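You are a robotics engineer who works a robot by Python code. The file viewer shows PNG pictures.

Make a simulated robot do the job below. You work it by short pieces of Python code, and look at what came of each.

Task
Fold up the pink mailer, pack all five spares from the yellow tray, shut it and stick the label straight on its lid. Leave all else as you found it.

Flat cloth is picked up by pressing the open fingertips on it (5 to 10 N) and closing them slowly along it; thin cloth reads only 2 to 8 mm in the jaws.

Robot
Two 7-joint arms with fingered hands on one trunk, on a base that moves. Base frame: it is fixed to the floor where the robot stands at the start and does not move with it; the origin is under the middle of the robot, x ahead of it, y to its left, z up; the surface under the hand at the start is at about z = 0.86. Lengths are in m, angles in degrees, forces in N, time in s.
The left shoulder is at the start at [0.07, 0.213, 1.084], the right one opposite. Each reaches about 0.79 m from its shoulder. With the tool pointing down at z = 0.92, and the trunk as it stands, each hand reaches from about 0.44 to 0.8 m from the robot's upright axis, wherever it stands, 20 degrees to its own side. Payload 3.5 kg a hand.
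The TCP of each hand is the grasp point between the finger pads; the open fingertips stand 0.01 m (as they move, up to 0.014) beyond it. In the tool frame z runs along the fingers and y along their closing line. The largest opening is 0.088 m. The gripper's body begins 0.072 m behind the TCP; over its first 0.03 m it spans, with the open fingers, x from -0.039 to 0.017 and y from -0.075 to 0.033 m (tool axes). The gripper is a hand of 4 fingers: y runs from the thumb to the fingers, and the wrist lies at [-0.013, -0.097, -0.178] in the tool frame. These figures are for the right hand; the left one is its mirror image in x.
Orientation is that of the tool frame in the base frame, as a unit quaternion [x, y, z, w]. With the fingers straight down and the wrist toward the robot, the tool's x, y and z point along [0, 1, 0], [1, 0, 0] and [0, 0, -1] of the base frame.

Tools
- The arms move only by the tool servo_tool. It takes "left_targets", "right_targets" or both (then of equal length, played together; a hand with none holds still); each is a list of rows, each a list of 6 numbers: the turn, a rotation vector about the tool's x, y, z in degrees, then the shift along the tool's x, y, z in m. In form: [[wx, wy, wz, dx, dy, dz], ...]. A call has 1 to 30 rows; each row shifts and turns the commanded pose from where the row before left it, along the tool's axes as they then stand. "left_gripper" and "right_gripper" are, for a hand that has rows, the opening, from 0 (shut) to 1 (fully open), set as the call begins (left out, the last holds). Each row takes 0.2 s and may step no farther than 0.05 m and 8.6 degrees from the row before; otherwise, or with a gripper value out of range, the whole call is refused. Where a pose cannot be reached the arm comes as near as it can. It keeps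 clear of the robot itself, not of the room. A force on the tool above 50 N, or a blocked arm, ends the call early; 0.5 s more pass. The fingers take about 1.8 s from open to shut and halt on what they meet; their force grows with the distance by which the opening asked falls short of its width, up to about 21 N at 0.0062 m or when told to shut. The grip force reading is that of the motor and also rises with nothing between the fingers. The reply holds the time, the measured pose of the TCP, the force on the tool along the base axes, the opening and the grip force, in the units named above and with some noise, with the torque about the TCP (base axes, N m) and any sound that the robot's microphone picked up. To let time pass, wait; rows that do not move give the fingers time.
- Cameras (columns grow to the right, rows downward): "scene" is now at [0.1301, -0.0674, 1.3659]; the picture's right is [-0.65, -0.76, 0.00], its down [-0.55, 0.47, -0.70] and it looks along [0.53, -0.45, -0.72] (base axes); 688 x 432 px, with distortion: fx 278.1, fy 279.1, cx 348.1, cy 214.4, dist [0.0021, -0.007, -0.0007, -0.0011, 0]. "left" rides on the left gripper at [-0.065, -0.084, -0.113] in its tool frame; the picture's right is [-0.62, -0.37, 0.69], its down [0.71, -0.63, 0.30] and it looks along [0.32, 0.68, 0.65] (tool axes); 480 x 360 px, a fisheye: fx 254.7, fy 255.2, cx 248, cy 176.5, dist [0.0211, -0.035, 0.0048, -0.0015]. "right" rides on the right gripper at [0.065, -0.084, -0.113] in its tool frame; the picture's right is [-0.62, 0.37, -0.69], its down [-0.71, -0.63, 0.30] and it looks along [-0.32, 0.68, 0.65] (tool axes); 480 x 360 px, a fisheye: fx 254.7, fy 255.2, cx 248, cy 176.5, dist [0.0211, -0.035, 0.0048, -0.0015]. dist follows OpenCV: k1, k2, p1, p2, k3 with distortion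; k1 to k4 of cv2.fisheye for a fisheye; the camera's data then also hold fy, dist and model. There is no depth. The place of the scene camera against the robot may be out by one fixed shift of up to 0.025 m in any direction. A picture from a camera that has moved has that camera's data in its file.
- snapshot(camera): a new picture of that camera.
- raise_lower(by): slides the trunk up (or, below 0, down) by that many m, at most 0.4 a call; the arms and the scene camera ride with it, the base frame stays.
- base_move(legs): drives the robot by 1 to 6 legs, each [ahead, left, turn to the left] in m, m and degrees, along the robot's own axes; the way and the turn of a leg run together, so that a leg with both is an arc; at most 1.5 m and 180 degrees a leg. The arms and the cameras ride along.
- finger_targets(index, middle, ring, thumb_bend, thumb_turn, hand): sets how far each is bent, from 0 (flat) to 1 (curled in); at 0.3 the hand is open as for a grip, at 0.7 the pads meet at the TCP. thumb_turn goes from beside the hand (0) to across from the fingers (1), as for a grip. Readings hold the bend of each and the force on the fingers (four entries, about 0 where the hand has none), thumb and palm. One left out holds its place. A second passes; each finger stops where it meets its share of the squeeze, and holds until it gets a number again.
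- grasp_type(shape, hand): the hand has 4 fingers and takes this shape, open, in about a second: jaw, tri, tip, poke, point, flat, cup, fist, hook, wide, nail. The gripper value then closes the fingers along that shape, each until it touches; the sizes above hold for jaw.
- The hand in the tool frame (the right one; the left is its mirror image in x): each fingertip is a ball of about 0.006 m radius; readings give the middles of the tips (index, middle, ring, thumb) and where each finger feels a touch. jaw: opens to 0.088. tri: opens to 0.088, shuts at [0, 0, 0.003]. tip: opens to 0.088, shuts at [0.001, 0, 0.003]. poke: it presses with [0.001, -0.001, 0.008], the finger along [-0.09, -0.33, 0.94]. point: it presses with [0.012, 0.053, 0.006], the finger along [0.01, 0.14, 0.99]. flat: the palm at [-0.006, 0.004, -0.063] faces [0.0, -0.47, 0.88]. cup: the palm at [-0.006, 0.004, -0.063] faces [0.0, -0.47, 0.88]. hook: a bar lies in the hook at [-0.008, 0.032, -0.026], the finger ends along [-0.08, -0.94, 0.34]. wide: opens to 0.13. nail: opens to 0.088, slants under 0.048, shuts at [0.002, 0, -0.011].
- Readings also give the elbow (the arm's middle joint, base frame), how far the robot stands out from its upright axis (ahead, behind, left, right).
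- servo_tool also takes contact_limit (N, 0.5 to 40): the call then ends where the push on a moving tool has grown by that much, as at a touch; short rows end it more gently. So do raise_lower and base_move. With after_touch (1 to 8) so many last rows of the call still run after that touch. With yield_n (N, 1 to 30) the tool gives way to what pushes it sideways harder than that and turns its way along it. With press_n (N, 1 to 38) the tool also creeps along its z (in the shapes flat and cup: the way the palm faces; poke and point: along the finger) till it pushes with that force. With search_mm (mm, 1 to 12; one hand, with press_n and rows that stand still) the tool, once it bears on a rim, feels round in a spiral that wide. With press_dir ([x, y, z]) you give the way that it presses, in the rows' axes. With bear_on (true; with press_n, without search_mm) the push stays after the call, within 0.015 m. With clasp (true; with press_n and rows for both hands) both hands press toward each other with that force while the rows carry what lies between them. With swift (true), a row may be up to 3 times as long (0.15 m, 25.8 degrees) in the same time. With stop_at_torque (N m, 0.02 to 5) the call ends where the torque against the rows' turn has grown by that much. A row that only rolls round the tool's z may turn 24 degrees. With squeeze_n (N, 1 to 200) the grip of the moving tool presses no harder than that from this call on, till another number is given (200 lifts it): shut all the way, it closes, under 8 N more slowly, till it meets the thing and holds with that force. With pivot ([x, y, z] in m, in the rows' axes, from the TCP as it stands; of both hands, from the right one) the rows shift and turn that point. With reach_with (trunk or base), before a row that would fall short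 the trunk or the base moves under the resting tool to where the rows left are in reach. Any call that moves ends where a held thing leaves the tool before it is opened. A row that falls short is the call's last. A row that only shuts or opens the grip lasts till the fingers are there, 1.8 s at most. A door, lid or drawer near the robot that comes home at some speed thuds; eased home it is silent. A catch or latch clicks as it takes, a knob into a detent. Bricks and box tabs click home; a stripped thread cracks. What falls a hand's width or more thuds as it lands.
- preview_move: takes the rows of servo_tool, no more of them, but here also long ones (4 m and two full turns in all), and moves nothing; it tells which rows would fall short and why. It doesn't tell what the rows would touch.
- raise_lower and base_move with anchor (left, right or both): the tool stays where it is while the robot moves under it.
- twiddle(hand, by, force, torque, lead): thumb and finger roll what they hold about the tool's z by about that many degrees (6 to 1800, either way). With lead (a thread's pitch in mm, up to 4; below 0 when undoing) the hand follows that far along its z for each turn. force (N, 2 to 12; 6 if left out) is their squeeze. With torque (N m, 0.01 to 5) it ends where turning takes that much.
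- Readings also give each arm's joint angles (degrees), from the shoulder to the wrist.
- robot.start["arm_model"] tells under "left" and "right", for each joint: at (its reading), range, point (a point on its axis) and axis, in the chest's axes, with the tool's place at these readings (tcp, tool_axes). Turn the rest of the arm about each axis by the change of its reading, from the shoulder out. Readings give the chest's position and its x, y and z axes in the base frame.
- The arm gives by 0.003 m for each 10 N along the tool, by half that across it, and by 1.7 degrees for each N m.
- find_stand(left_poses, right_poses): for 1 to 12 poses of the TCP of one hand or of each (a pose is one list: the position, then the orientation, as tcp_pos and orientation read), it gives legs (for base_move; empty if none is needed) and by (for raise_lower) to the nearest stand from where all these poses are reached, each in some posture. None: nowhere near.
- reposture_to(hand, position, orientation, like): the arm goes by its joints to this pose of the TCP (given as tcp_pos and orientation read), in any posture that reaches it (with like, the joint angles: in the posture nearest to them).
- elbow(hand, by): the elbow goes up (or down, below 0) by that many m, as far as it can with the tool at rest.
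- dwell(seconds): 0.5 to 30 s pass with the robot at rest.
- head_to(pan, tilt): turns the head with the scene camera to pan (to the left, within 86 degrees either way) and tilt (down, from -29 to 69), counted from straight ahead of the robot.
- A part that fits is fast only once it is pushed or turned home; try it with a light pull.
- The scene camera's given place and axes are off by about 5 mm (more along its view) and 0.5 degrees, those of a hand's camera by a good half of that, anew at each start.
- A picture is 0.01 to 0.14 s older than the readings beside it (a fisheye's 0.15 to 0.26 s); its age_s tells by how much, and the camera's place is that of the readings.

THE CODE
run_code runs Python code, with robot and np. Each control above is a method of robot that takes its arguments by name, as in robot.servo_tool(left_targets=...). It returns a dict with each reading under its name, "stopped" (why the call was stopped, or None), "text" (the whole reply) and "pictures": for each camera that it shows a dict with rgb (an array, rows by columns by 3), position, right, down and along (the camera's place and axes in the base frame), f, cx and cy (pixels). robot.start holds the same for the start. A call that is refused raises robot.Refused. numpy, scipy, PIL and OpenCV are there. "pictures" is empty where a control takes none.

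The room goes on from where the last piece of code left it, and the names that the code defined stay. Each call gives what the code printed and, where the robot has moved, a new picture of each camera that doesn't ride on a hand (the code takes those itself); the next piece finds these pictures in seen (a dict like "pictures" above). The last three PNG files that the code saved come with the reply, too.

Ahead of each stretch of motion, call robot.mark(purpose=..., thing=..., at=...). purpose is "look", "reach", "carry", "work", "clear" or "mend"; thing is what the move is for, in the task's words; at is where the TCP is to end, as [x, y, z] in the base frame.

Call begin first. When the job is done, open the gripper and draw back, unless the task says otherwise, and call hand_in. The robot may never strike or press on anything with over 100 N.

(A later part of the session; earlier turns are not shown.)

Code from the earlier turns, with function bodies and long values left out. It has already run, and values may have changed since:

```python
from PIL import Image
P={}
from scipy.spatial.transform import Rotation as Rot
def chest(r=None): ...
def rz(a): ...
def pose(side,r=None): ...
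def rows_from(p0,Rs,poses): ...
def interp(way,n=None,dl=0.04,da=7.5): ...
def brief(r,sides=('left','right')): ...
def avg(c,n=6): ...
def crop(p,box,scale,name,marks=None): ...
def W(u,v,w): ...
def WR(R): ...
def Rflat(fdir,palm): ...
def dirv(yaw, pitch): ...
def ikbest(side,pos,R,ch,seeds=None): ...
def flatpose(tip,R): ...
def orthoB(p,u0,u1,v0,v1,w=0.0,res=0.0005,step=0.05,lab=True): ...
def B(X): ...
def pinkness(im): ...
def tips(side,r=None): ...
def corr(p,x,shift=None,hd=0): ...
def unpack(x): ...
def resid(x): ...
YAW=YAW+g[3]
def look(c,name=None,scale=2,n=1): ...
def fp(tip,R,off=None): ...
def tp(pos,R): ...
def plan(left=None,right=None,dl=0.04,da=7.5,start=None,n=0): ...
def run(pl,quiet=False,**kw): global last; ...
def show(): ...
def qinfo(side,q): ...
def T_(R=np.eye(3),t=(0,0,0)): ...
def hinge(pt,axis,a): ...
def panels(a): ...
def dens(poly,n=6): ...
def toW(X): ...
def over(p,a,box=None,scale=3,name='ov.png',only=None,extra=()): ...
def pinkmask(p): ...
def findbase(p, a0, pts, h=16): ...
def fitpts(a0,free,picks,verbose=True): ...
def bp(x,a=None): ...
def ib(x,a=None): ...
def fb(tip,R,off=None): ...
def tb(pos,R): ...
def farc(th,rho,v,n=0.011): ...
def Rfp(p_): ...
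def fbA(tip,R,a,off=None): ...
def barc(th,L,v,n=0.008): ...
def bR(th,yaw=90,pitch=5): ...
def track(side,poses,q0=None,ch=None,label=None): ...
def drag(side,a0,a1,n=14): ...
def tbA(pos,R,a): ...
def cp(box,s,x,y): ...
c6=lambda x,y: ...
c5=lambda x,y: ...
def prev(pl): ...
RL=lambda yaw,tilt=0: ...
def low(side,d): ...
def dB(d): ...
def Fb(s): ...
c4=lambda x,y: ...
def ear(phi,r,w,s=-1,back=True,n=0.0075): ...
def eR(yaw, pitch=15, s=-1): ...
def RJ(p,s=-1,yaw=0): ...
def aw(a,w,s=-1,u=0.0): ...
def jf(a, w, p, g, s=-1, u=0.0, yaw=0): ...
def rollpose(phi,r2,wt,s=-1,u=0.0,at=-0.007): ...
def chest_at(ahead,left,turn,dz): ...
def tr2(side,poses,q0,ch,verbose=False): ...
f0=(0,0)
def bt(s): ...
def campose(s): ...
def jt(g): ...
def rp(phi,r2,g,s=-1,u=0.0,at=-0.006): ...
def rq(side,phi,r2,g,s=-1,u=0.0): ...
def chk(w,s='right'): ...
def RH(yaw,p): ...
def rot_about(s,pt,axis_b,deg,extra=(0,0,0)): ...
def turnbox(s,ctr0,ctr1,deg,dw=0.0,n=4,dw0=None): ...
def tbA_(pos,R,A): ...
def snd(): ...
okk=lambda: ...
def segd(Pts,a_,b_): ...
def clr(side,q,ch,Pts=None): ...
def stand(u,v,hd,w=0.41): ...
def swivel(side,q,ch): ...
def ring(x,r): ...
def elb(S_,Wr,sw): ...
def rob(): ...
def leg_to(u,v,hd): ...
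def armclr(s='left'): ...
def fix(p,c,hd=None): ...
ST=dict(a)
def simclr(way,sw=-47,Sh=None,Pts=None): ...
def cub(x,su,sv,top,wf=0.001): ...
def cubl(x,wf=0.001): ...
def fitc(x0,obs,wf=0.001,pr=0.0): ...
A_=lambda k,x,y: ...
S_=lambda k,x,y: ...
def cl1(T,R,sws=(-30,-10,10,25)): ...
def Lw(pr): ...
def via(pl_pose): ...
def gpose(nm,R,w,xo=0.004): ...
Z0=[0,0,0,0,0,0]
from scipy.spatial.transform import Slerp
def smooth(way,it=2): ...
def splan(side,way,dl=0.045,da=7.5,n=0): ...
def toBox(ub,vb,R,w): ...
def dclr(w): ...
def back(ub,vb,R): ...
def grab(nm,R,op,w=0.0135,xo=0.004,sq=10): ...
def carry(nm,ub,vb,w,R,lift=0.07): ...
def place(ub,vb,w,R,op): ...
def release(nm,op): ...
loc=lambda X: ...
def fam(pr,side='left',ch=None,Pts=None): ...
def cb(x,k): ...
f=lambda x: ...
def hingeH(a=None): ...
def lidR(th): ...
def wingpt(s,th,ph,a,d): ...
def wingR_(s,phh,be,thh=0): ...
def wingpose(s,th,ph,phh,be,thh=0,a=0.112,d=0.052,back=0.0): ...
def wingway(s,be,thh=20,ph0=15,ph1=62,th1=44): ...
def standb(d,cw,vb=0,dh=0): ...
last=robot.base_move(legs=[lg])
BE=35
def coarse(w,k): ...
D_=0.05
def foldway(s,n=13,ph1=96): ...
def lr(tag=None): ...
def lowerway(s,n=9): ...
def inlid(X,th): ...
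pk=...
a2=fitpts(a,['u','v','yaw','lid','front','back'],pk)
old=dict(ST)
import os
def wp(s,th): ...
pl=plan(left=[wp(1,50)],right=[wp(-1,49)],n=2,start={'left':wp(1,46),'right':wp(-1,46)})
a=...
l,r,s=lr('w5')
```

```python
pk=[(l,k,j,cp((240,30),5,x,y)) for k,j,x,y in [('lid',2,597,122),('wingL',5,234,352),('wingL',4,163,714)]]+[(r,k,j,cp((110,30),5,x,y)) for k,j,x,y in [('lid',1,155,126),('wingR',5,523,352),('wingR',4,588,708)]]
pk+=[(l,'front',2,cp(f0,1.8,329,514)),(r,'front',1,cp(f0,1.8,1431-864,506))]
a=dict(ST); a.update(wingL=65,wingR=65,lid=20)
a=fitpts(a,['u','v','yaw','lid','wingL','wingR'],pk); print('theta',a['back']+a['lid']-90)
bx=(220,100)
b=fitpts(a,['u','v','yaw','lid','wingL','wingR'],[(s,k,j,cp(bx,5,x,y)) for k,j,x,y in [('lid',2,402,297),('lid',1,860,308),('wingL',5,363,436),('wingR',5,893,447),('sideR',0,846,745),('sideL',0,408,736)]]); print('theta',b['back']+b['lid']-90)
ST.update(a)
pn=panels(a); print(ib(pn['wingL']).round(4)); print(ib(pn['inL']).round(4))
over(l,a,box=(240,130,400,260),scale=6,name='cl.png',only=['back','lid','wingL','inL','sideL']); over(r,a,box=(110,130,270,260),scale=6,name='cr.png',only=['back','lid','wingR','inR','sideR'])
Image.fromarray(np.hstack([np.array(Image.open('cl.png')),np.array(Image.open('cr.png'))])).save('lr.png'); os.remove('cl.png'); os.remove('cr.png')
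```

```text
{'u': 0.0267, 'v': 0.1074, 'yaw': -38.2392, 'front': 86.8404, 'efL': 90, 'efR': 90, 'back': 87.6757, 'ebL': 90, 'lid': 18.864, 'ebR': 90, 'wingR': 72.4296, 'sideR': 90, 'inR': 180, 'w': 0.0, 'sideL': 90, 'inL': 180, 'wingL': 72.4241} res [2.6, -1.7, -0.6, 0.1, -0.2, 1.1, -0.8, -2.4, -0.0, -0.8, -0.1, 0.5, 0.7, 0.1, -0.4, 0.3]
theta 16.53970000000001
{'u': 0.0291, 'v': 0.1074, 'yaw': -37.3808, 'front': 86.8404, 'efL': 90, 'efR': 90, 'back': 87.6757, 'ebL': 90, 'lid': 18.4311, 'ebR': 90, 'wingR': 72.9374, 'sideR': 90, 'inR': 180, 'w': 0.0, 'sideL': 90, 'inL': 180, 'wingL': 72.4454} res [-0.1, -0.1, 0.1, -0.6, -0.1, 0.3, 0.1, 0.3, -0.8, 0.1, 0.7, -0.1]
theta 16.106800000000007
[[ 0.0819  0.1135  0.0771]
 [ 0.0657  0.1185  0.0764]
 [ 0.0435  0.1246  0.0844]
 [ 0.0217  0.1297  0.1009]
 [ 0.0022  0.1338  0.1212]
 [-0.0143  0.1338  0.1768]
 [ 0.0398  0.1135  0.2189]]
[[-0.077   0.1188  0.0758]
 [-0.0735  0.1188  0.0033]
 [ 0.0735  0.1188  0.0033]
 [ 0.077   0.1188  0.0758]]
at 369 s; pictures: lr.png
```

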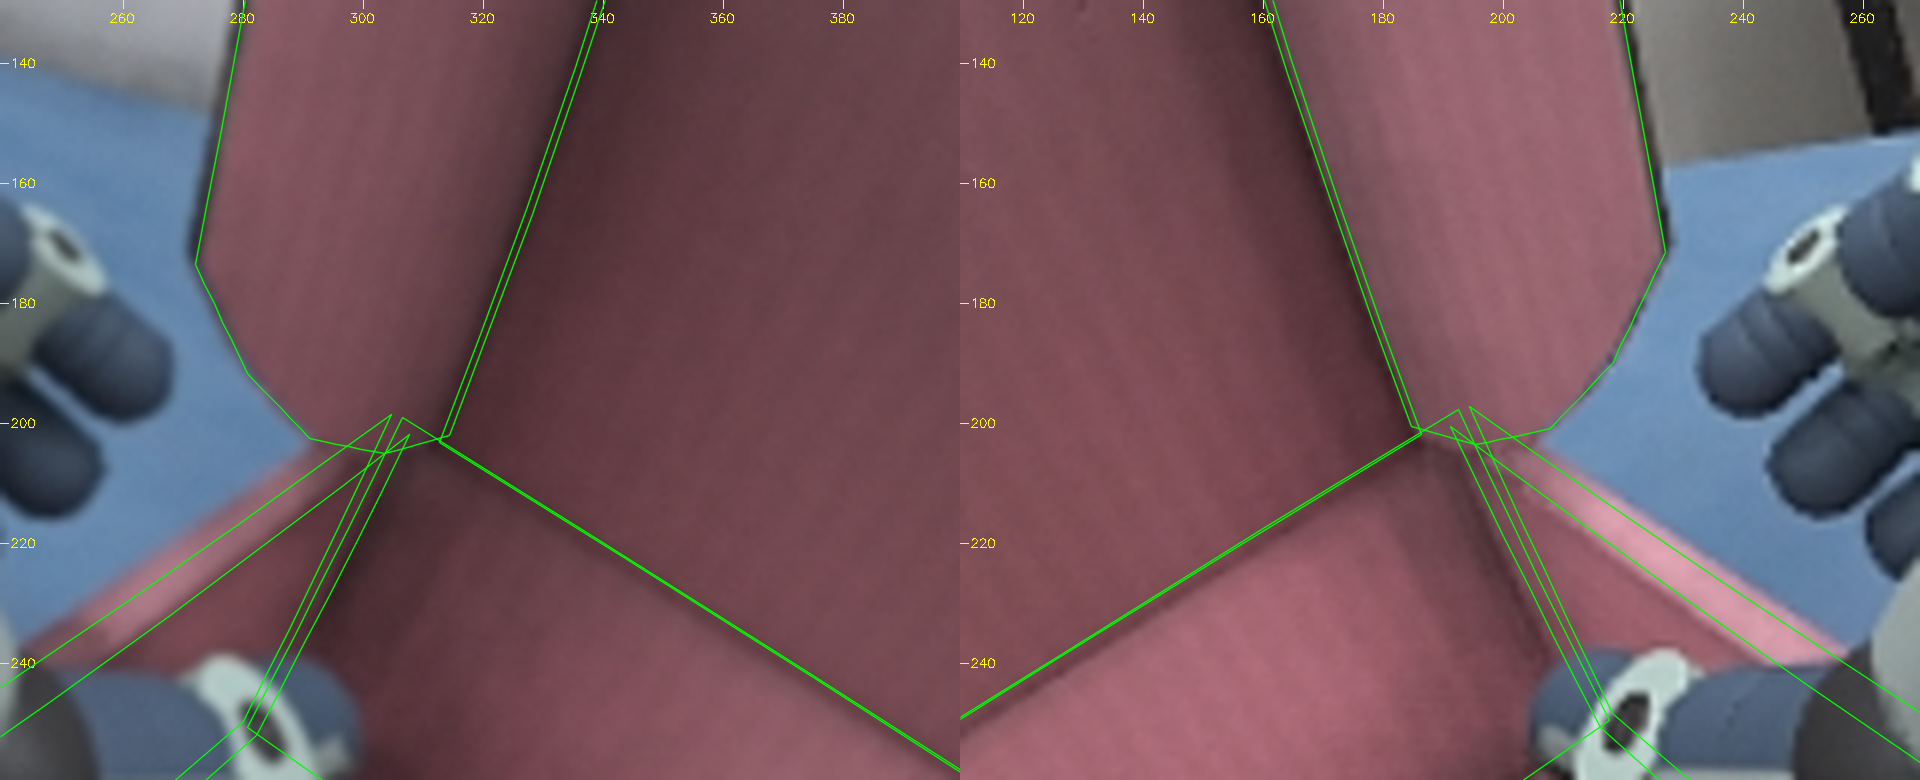

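```python
ST.update(u=0.0275,v=0.1072,yaw=-37.9)
def e_(al): t=np.radians(al); return np.array([-np.sin(t),0,np.cos(t)])
def n_(al): t=np.radians(al); return np.array([np.cos(t),0,np.sin(t)])
def tuckpt(th,ps,r,off=0.0,v=0.0): return hingeH()+0.156*e_(th)+r*e_(th+ps)+off*n_(th+ps)+[0,v,0]
VT=-0.02
def tpinch(th,ps,pitch,r=0.055,back=0.0): R=RH(0,pitch); return tb(tuckpt(th,ps,r,0,VT)-R@[0,0,0.003+back],R)
def tfing(th,ps,pitch,yf,r=0.053): R=RH(0,pitch); return tb(tuckpt(th,ps,r,0.0075,VT)-R@[0,yf,0.003],R)
def tthumb(th,ps,pitch,op,r=0.047): R=RH(0,pitch); return tb(tuckpt(th,ps,r,0.0075,VT)-R@[0,-(0.006+op/2),0.003],R)
preT=tpinch(16.5,0,62,back=0.045)
wr=smooth([pose('right'),tb((-0.075,-0.115,0.17),Slerp([0,1],Rot.from_matrix([wingR_(-1,62,35,15),RH(0,50)]))(0.3).as_matrix()),tb((-0.06,-0.05,0.31),RH(10,55)),preT])
RL=rz(ST['yaw']+YAW).T@pose('left')[1]
wl=smooth([pose('left'),tb((-0.075,0.13,0.14),RL),tb((-0.10,0.19,0.155),RL)])
pl=plan(left=wl[1:],right=wr[1:],dl=0.045); prev(pl)
s1=[tpinch(16.5,0,62)]+[tpinch(16.5+5*t,68*t,62-34*t) for t in np.linspace(0,1,8)[1:]]+[tfing(22,ps,30+(ps-68)*0.15,0.031) for ps in (85,100,118)]
s2=[tthumb(22,30,96,0.05),tthumb(25,75,96,0.05),tthumb(28,110,93,0.05),tthumb(50,112,71,0.05),tthumb(69,112,52,0.05)]
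prev(plan(left=wl[1:],right=wr[1:]+s1+s2,dl=0.1,da=25))
wo,mg,qs=tr2('right',interp(wr+s1+s2,dl=0.03),last['right_joint angles'],chest()); print(wo,mg); print(np.array(qs[::4]))
X=np.array([ib(B(p_+R_@np.array([0,0.035,0.005]))) for p_,R_ in interp(wr,dl=0.02)]); print(inlid(X,16.5).round(3)[::2])
```

```text
12 rows: ['every row is in reach']
11 rows: ['every row is in reach']
25.119416715146624 2.0000000000000036
[[ 80  22  64 101  51  93  53]
 [ 95  32  57 119  15  89  -9]
 [ 71  36 110 120  46  78 -49]
 [120   6  62  90  59  35  -6]
 [112 -12  44  96  82  64  42]
 [100 -21  30  87  82  65  53]
 [119  -3  43  90  47  30   6]
 [121 -11  32  57  37 -27  -6]
 [119  -9  33  84  36  12   7]
 [ 94  -6  45  89  65  69  21]]
[[ 0.083 -0.14   0.088]
 [ 0.123 -0.136  0.092]
 [ 0.161 -0.121  0.084]
 [ 0.195 -0.101  0.07 ]
 [ 0.227 -0.078  0.055]
 [ 0.253 -0.054  0.036]
 [ 0.266 -0.033  0.008]
 [ 0.26  -0.02  -0.026]]
at 369 s; pictures: scene
```

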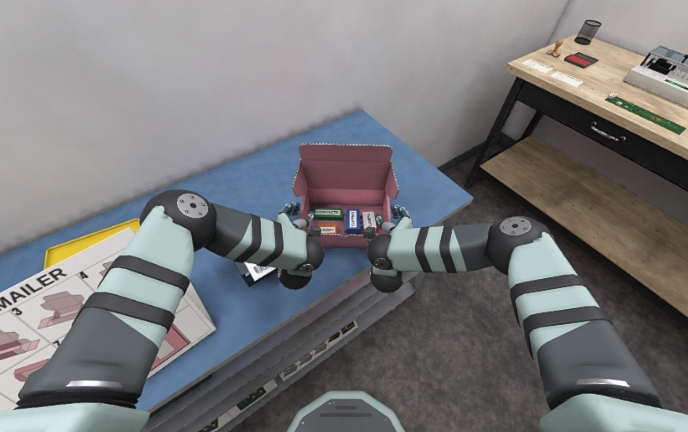

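```python
VT=-0.03
preT=tpinch(16.5,0,62,back=0.045)
wr=smooth([pose('right'),tb((-0.075,-0.115,0.17),Slerp([0,1],Rot.from_matrix([wingR_(-1,62,35,15),RH(0,50)]))(0.3).as_matrix()),tb((-0.06,-0.055,0.315),RH(10,55)),preT])
pl=plan(left=wl[1:],right=wr[1:],dl=0.045)
robot.mark(purpose='reach',thing='tuck flap of the mailer',at=tpinch(16.5,0,62)[0].tolist())
if prev(pl): run(pl,left_gripper=0.03/0.13,right_gripper=0.04/0.088)
armclr(); print(bt('right'))
l,r,s=lr('k1')
over(r,ST,scale=3,name='ov.png',only=['front','back','lid','tuck','wingL','wingR'])
```

```text
12 rows: ['every row is in reach']
t 372.4 stopped: None
  left tcpB [0.0644 0.3182 0.1519] F_B [ 0.3 -0.   0. ] w 0.0286 ff [0.0, 0.0, 0.0, 0.0, 0.0, 0.0] q [ 89  35  54 118  67  94  81]
     tips [[0.0843, 0.3226, 0.1574], [0.0842, 0.3275, 0.1449], [0.0815, 0.3357, 0.1322], [0.0465, 0.3065, 0.1479]]
  right tcpB [0.0102 0.0897 0.3226] F_B [-0.6 -0.4  0.3] w 0.0392 ff [0.1, 0.1, 0.1, 0.1, 0.1, 0.0] q [108  14  85  91  73  47 -16]
     tips [[0.0319, 0.0783, 0.3318], [0.0231, 0.0671, 0.3311], [0.0145, 0.057, 0.3347], [-0.007, 0.1037, 0.3071]]
  ! left joints allow a turn about the tool's z of: [50.0, -210.0]
  ! right joints allow a turn about the tool's z of: [50.0, -160.0]
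  ! stops so far: 1, the hardest at 52 N
rob [ -0.483   0.479 -36.303] chest w 0.412 elbow [-0.006  0.577  0.389] swivel -53 clear [0.111 0.112 0.129 0.187]
[[0.0212, -0.0201, 0.3318], [0.0212, -0.0343, 0.3311], [0.0206, -0.0476, 0.3347], [-0.025, -0.0239, 0.3071]]
at 372 s; pictures: scene, lr.png, ov.png
```

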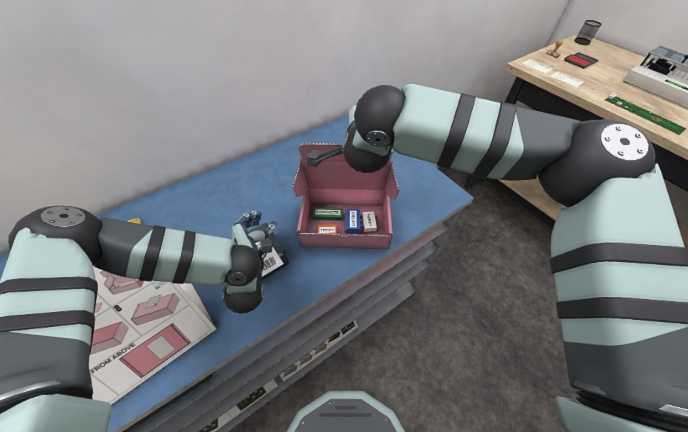

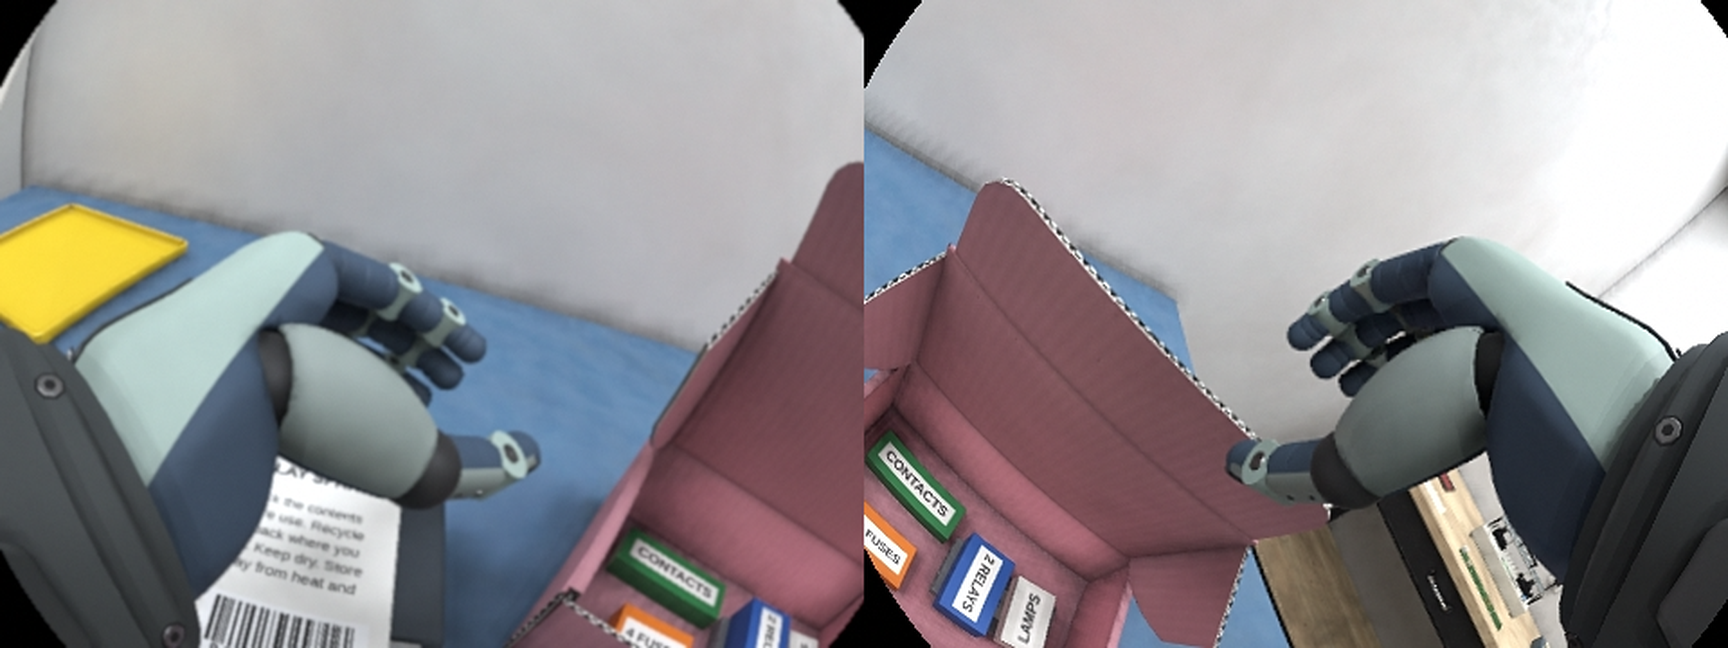

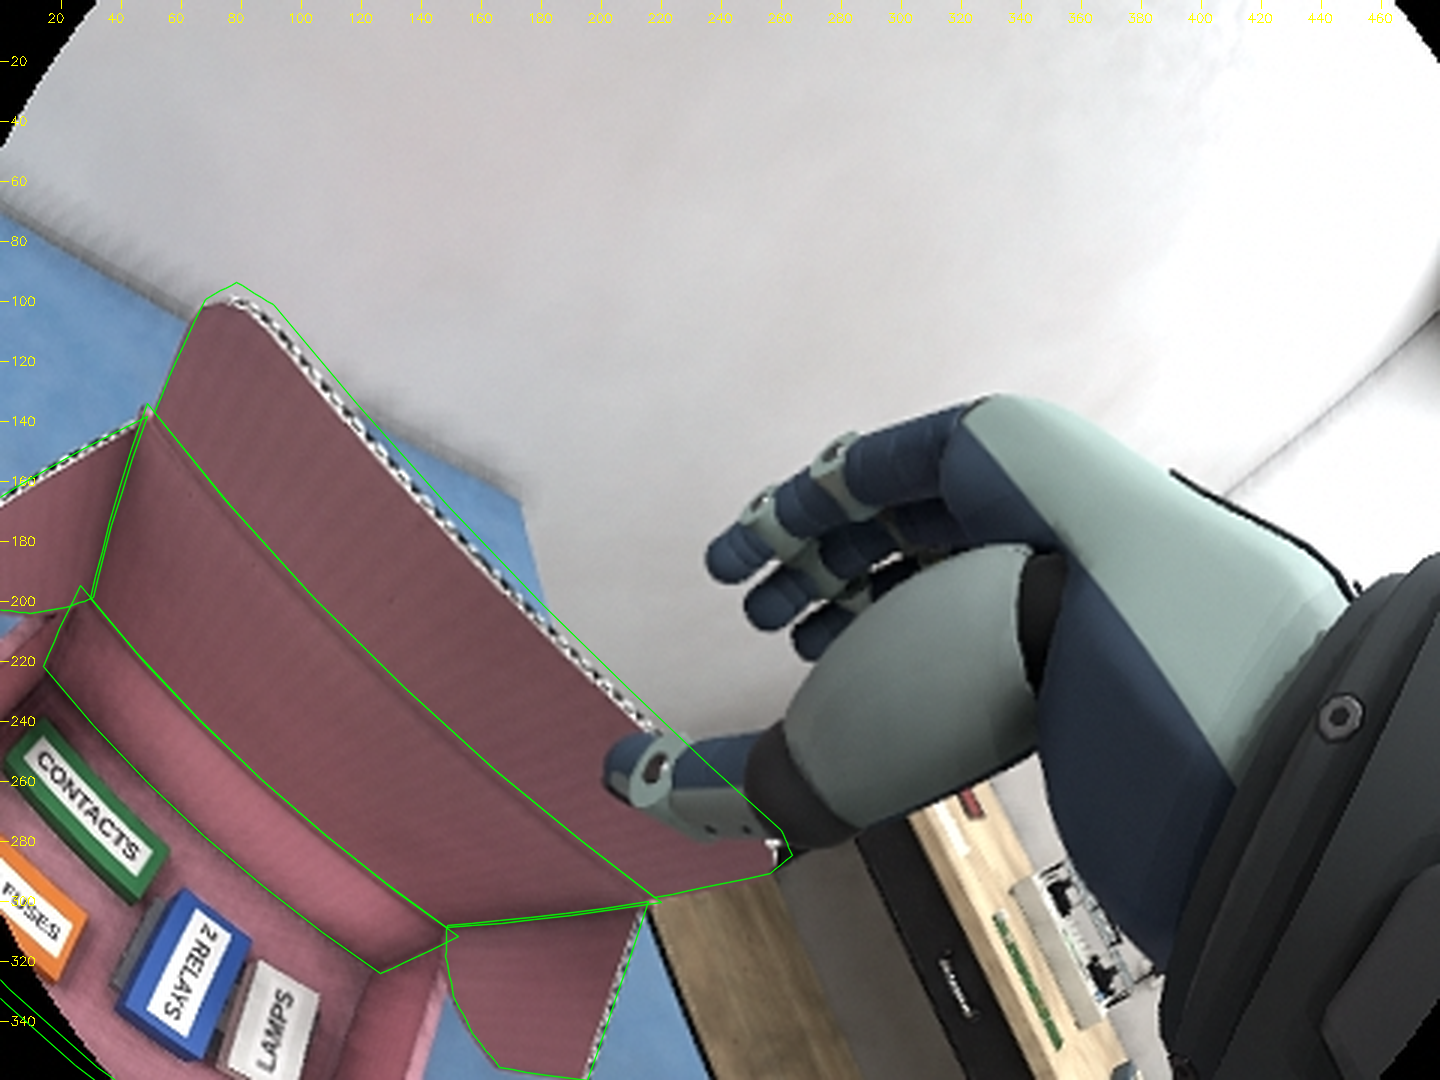

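```python
g0=tpinch(16.5,0,62,r=0.051)
s1a=[tpinch(16.5+5.5*t,64*t,62-30*t,r=0.051) for t in np.linspace(0,1,9)[1:]]
ps_=np.linspace(64,118,9)[1:]; yf=0.0075+0.0235*np.minimum(1,np.arange(1,9)/4.0)
s1b=[tfing(22,ps,32+(ps-64)*0.15,y_,r=0.05) for ps,y_ in zip(ps_,yf)]
prev(plan(right=[g0]+s1a+s1b,dl=0.02,da=5))
pl=plan(right=[g0],dl=0.018)
run(pl,quiet=True); print(bt('right'),last['right_finger forces'])
if max(last['right_finger forces'])<0.6: run(dict(right_targets=[Z0]),right_gripper=0,squeeze_n=6)
print(bt('right'))
l,r,s=lr('k2')
```

```text
12 rows: ['every row is in reach']
[[0.0492, -0.0281, 0.2881], [0.049, -0.0423, 0.2874], [0.0484, -0.0556, 0.2911], [0.003, -0.0316, 0.2634]] [0.0, 0.0, 0.1, 0.0, 0.1, 0.1]
t 376.0 stopped: None
  left tcpB [0.0649 0.3184 0.1515] F_B [-0.3  0.9 -0.6] w 0.0286 ff [0.0, 0.1, 0.0, 0.0, 0.0, 0.1] q [ 89  35  54 118  67  94  81]
     tips [[0.0848, 0.3227, 0.157], [0.0846, 0.3276, 0.1445], [0.082, 0.3358, 0.1318], [0.0469, 0.3067, 0.1475]]
  right tcpB [0.0292 0.0666 0.2776] F_B [1.1 0.2 0.3] w 0.0 ff [1.3, 2.5, 2.9, 0.1, 6.2, 0.0] q [104  14  79  87  61  48 -24]
     tips [[0.036, 0.067, 0.2761], [0.0276, 0.0554, 0.276], [0.0179, 0.0469, 0.2787], [0.0249, 0.0701, 0.2718]]
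  ! right joints allow a turn about the tool's z of: [50.0, -140.0]
  ! stops so far: 1, the hardest at 52 N
[[0.0314, -0.0265, 0.2761], [0.032, -0.0408, 0.276], [0.0295, -0.0535, 0.2787], [0.0207, -0.0309, 0.2718]]
at 376 s; pictures: scene, lr.png
```

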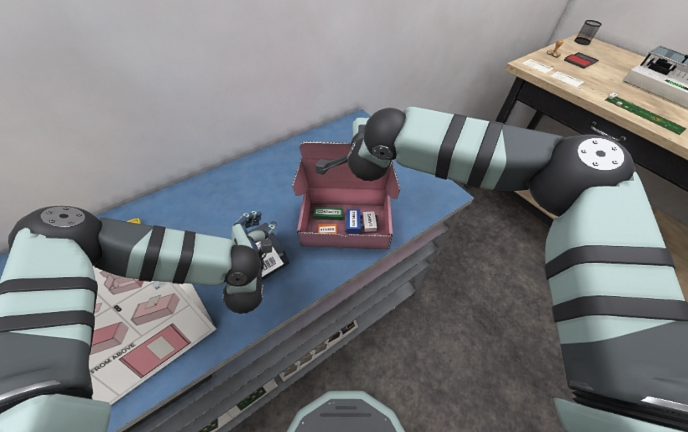

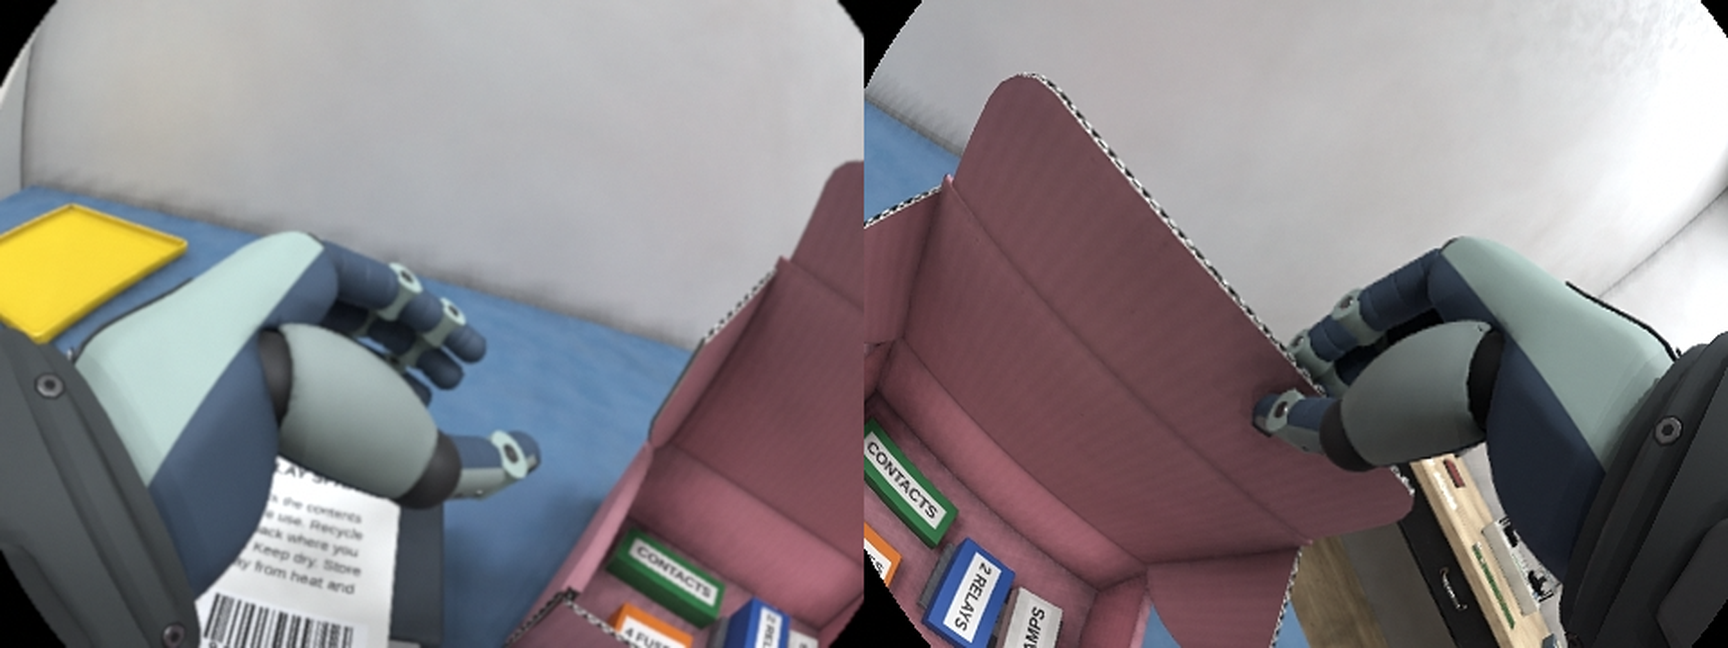

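```python
robot.mark(purpose='work',thing='tuck flap of the mailer',at=s1b[-1][0].tolist())
pl=plan(right=s1a,n=8,start={'right':g0})
if prev(pl): run(pl)
print(bt('right'),last['right_wrist_torque'])
l,r,s=lr('k3')
a=dict(ST); a.update(lid=24.3,tuck=64,wingL=82,wingR=82)
over(r,a,scale=3,name='ov.png',only=['front','back','lid','tuck','wingL','wingR'])
```

```text
8 rows: ['every row is in reach']
t 378.1 stopped: None
  left tcpB [0.0644 0.3213 0.1523] F_B [-0.4  0.8  0. ] w 0.0286 ff [0.1, 0.1, 0.1, 0.0, 0.1, 0.0] q [ 89  35  54 117  67  94  81]
     tips [[0.0843, 0.3257, 0.1579], [0.0842, 0.3306, 0.1454], [0.0816, 0.3388, 0.1327], [0.0465, 0.3096, 0.1483]]
  right tcpB [-0.0148  0.0978  0.2314] F_B [-2.   2.8  6.8] w 0.0 ff [2.4, 8.1, 2.6, 0.0, 6.6, 0.1] q [ 94  10  61 100  54  96  -8]
     tips [[-0.008, 0.0982, 0.2327], [-0.0165, 0.0872, 0.2328], [-0.0284, 0.0779, 0.2334], [-0.0163, 0.099, 0.2236]]
  ! right joints allow a turn about the tool's z of: [70.0, -30.0]
  ! stops so far: 1, the hardest at 52 N
[[-0.0224, -0.0289, 0.2327], [-0.0224, -0.0428, 0.2328], [-0.0261, -0.0574, 0.2334], [-0.0295, -0.0333, 0.2236]] [-0.15, 0.09, -0.03]
at 378 s; pictures: scene, lr.png, ov.png
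```

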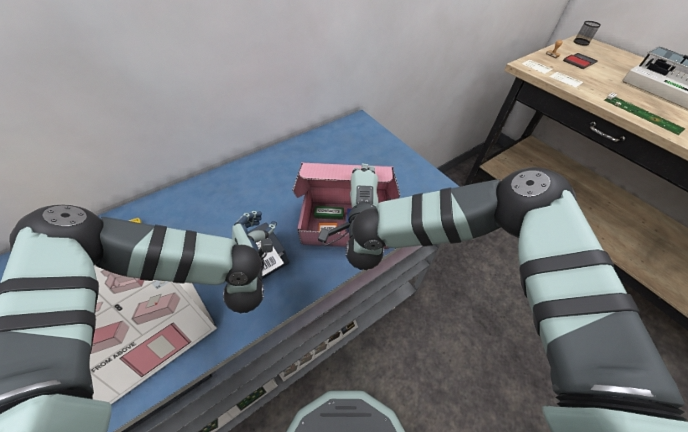

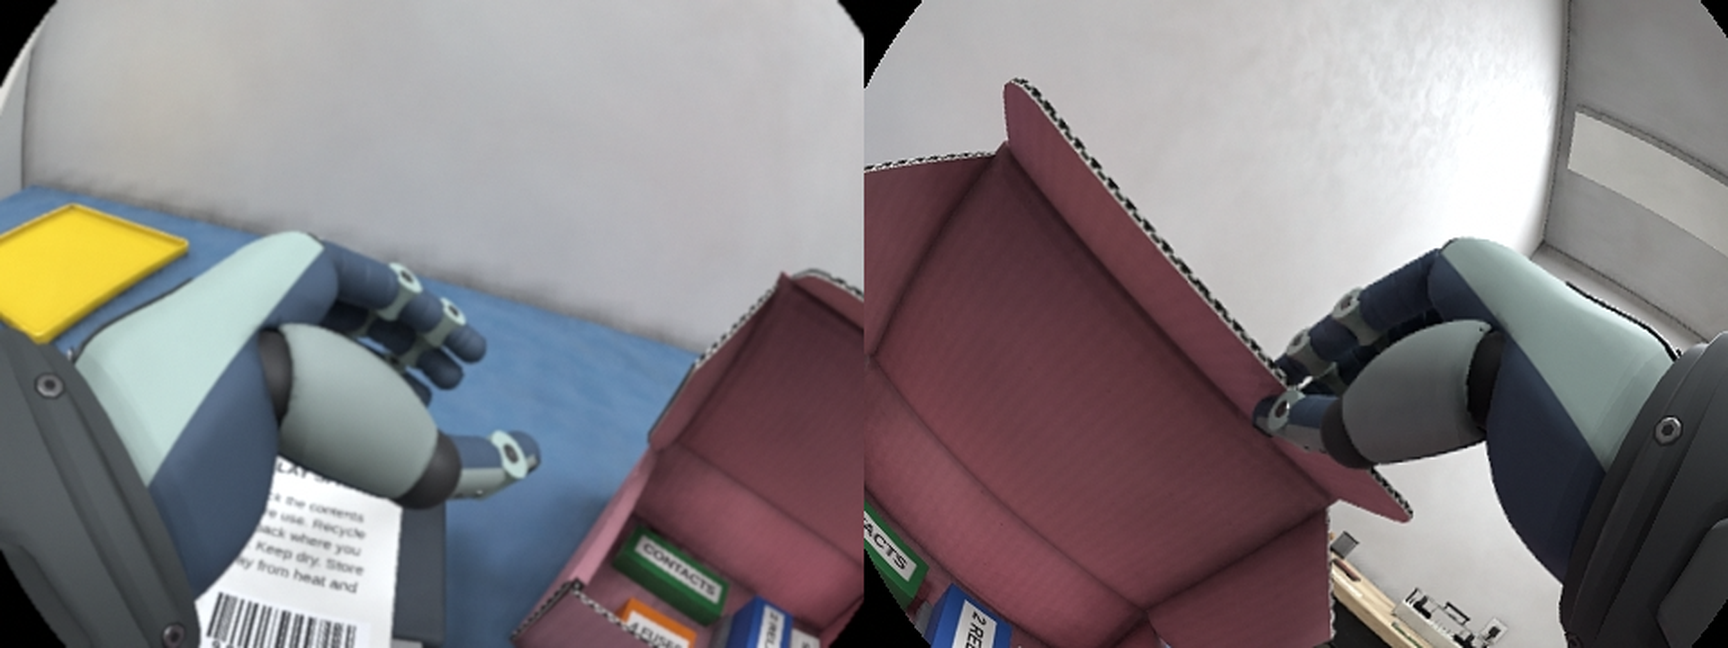

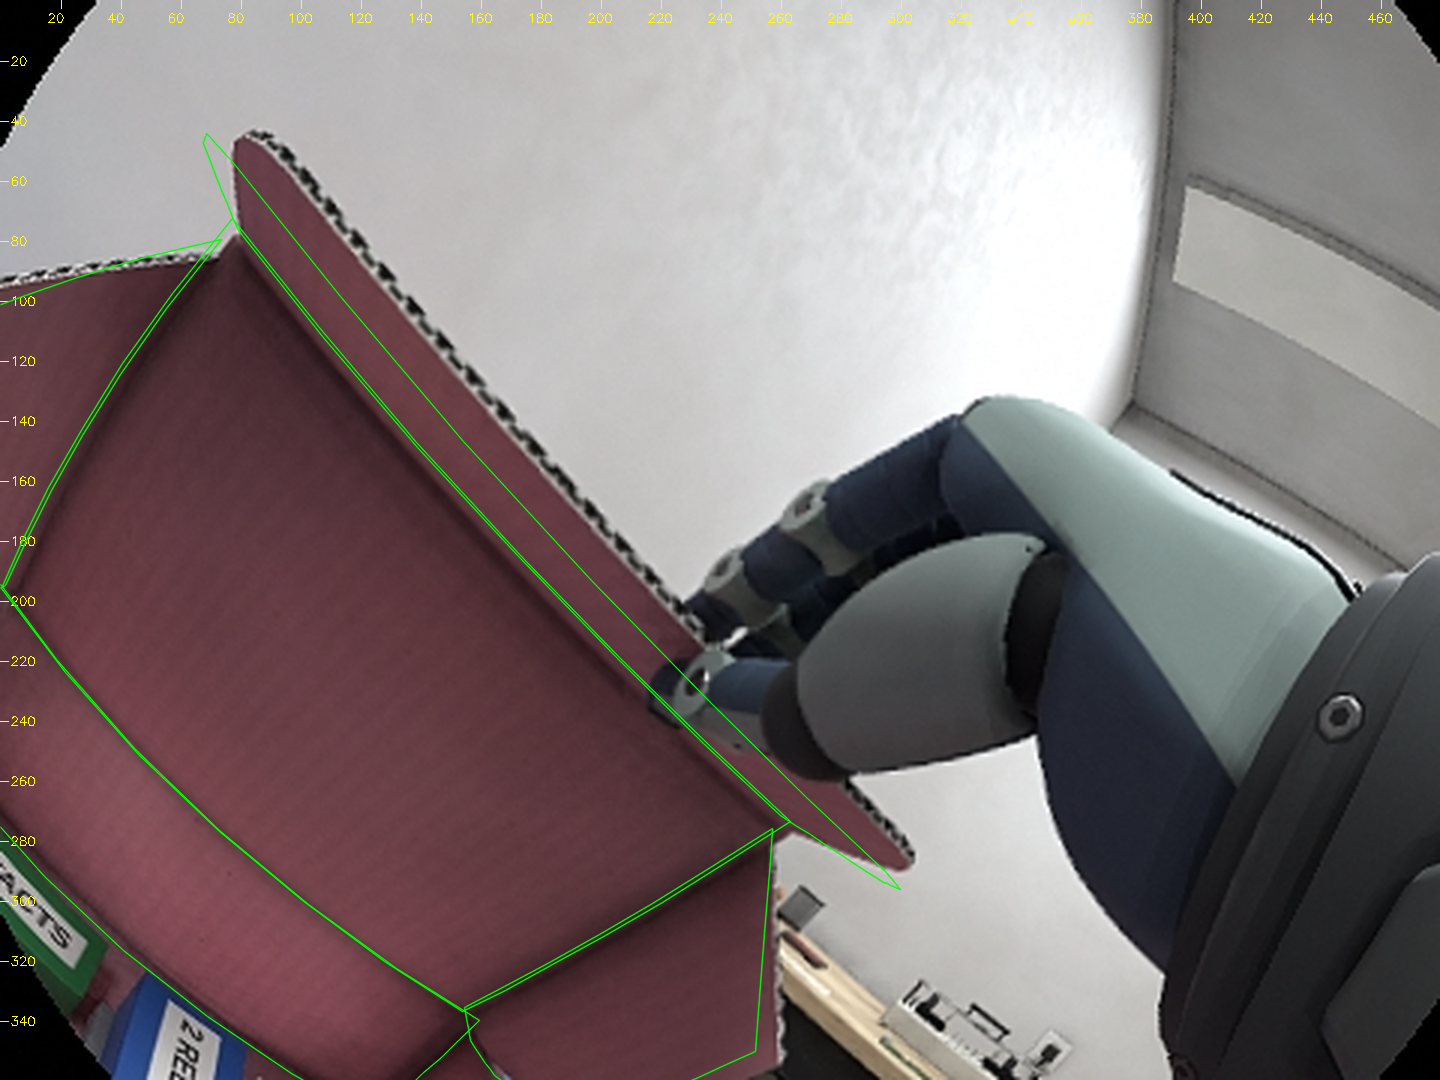

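```python
def pair(p,q,box,sc,name='lr.png'):
    crop(p,box,sc,'cl.png'); crop(q,box,sc,'cr.png')
    Image.fromarray(np.hstack([np.array(Image.open('cl.png')),np.array(Image.open('cr.png'))])).save(name); os.remove('cl.png'); os.remove('cr.png')
pair(P['k2s'],P['k3s'],(280,130,410,260),7,'p1.png')
pair(P['k2l'],P['k3l'],(270,130,480,360),4,'p2.png')
```

```text
at 378 s; pictures: p1.png, p2.png
```

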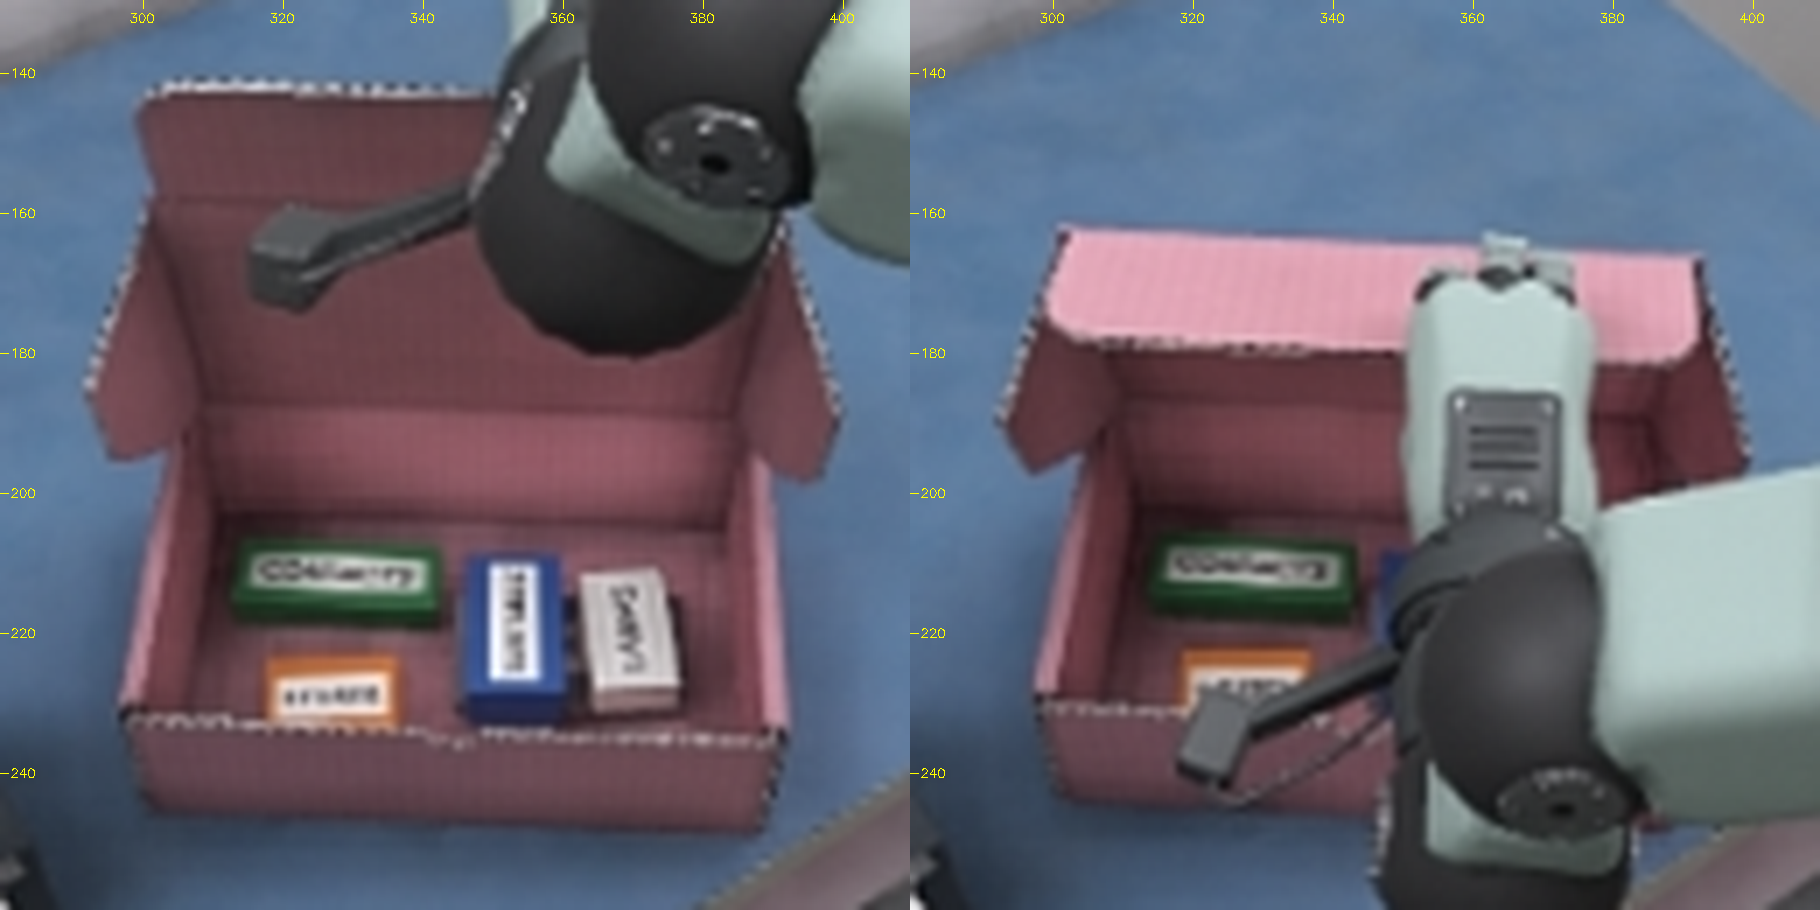

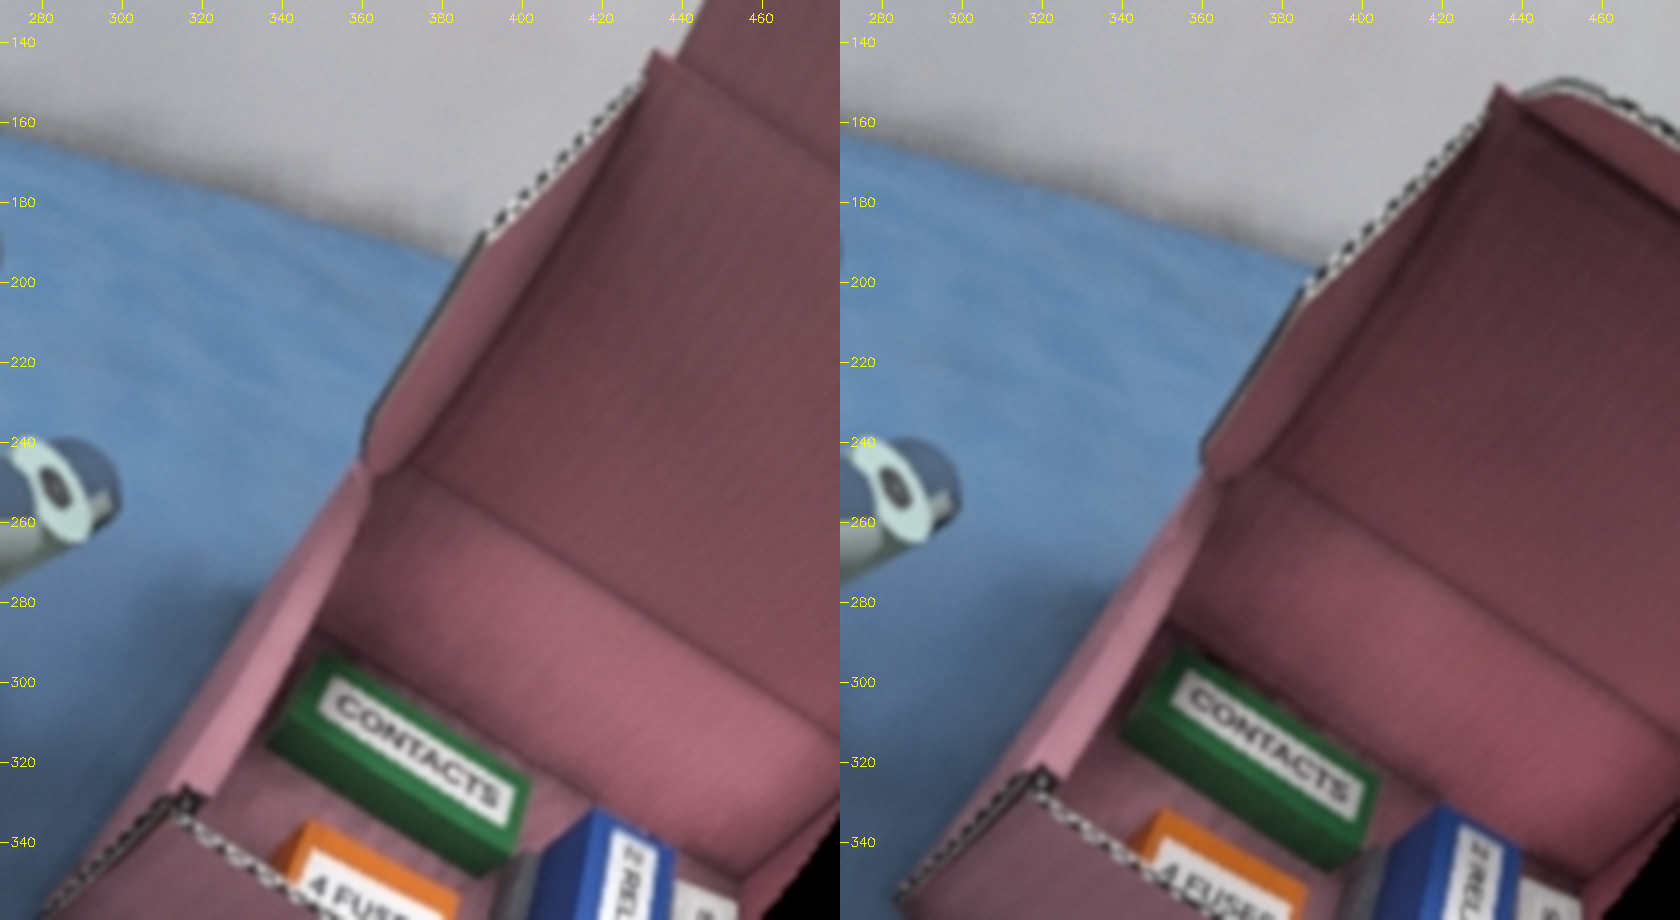

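```python
l,r,s=P['k3l'],P['k3r'],P['k3s']
pk=[(l,k,j,cp((270,130),4,x,y)) for k,j,x,y in [('lid',2,660,86),('wingL',5,465,291),('wingL',4,363,447),('front',2,198,792)]]
pk+=[(r,k,j,cp(f0,3,x,y)) for k,j,x,y in [('lid',1,793,832),('lid',2,237,237),('wingR',0,468,1015)]]
pk+=[(s,k,j,cp((280,130),7,x,y)) for k,j,x,y in [('lid',2,152,232),('lid',1,792,262),('wingL',5,88,418),('wingR',5,838,462)]]
a=dict(ST); a.update(lid=23,tuck=52)
a=fitpts(a,['u','v','yaw','lid','wingL','wingR'],pk); print('theta',a['back']+a['lid']-90)
print(ib(panels(a)['wingL']).round(4)[:4])
over(l,a,box=(330,220,400,280),scale=12,name='cl.png',only=['wingL','inL','sideL']); crop(l,(330,220,400,280),12,'cr.png')
Image.fromarray(np.hstack([np.array(Image.open('cl.png')),np.array(Image.open('cr.png'))])).save('p1.png'); os.remove('cl.png'); os.remove('cr.png')
over(r,a,scale=3,name='ov.png',only=['front','back','lid','tuck','wingL','wingR'])
```

```text
{'u': 0.0288, 'v': 0.1032, 'yaw': -39.3562, 'front': 86.8404, 'efL': 90, 'efR': 90, 'back': 87.6757, 'ebL': 90, 'lid': 24.648, 'ebR': 90, 'wingR': 72.5917, 'sideR': 90, 'inR': 180, 'w': 0.0, 'sideL': 90, 'inL': 180, 'wingL': 70.7129, 'tuck': 52} res [1.4, -0.8, -1.2, 1.1, -0.2, -0.3, -0.2, -0.6, 0.6, -1.7, 1.5, -1.1, 1.5, -1.1, 0.6, 0.3, 1.1, -0.0, 1.2, 1.2, 0.1, 0.2]
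theta 22.323700000000002
[[0.0881 0.1091 0.077 ]
 [0.0723 0.1149 0.0747]
 [0.0497 0.1221 0.0805]
 [0.0266 0.1283 0.0948]]
at 378 s; pictures: p1.png, ov.png
```

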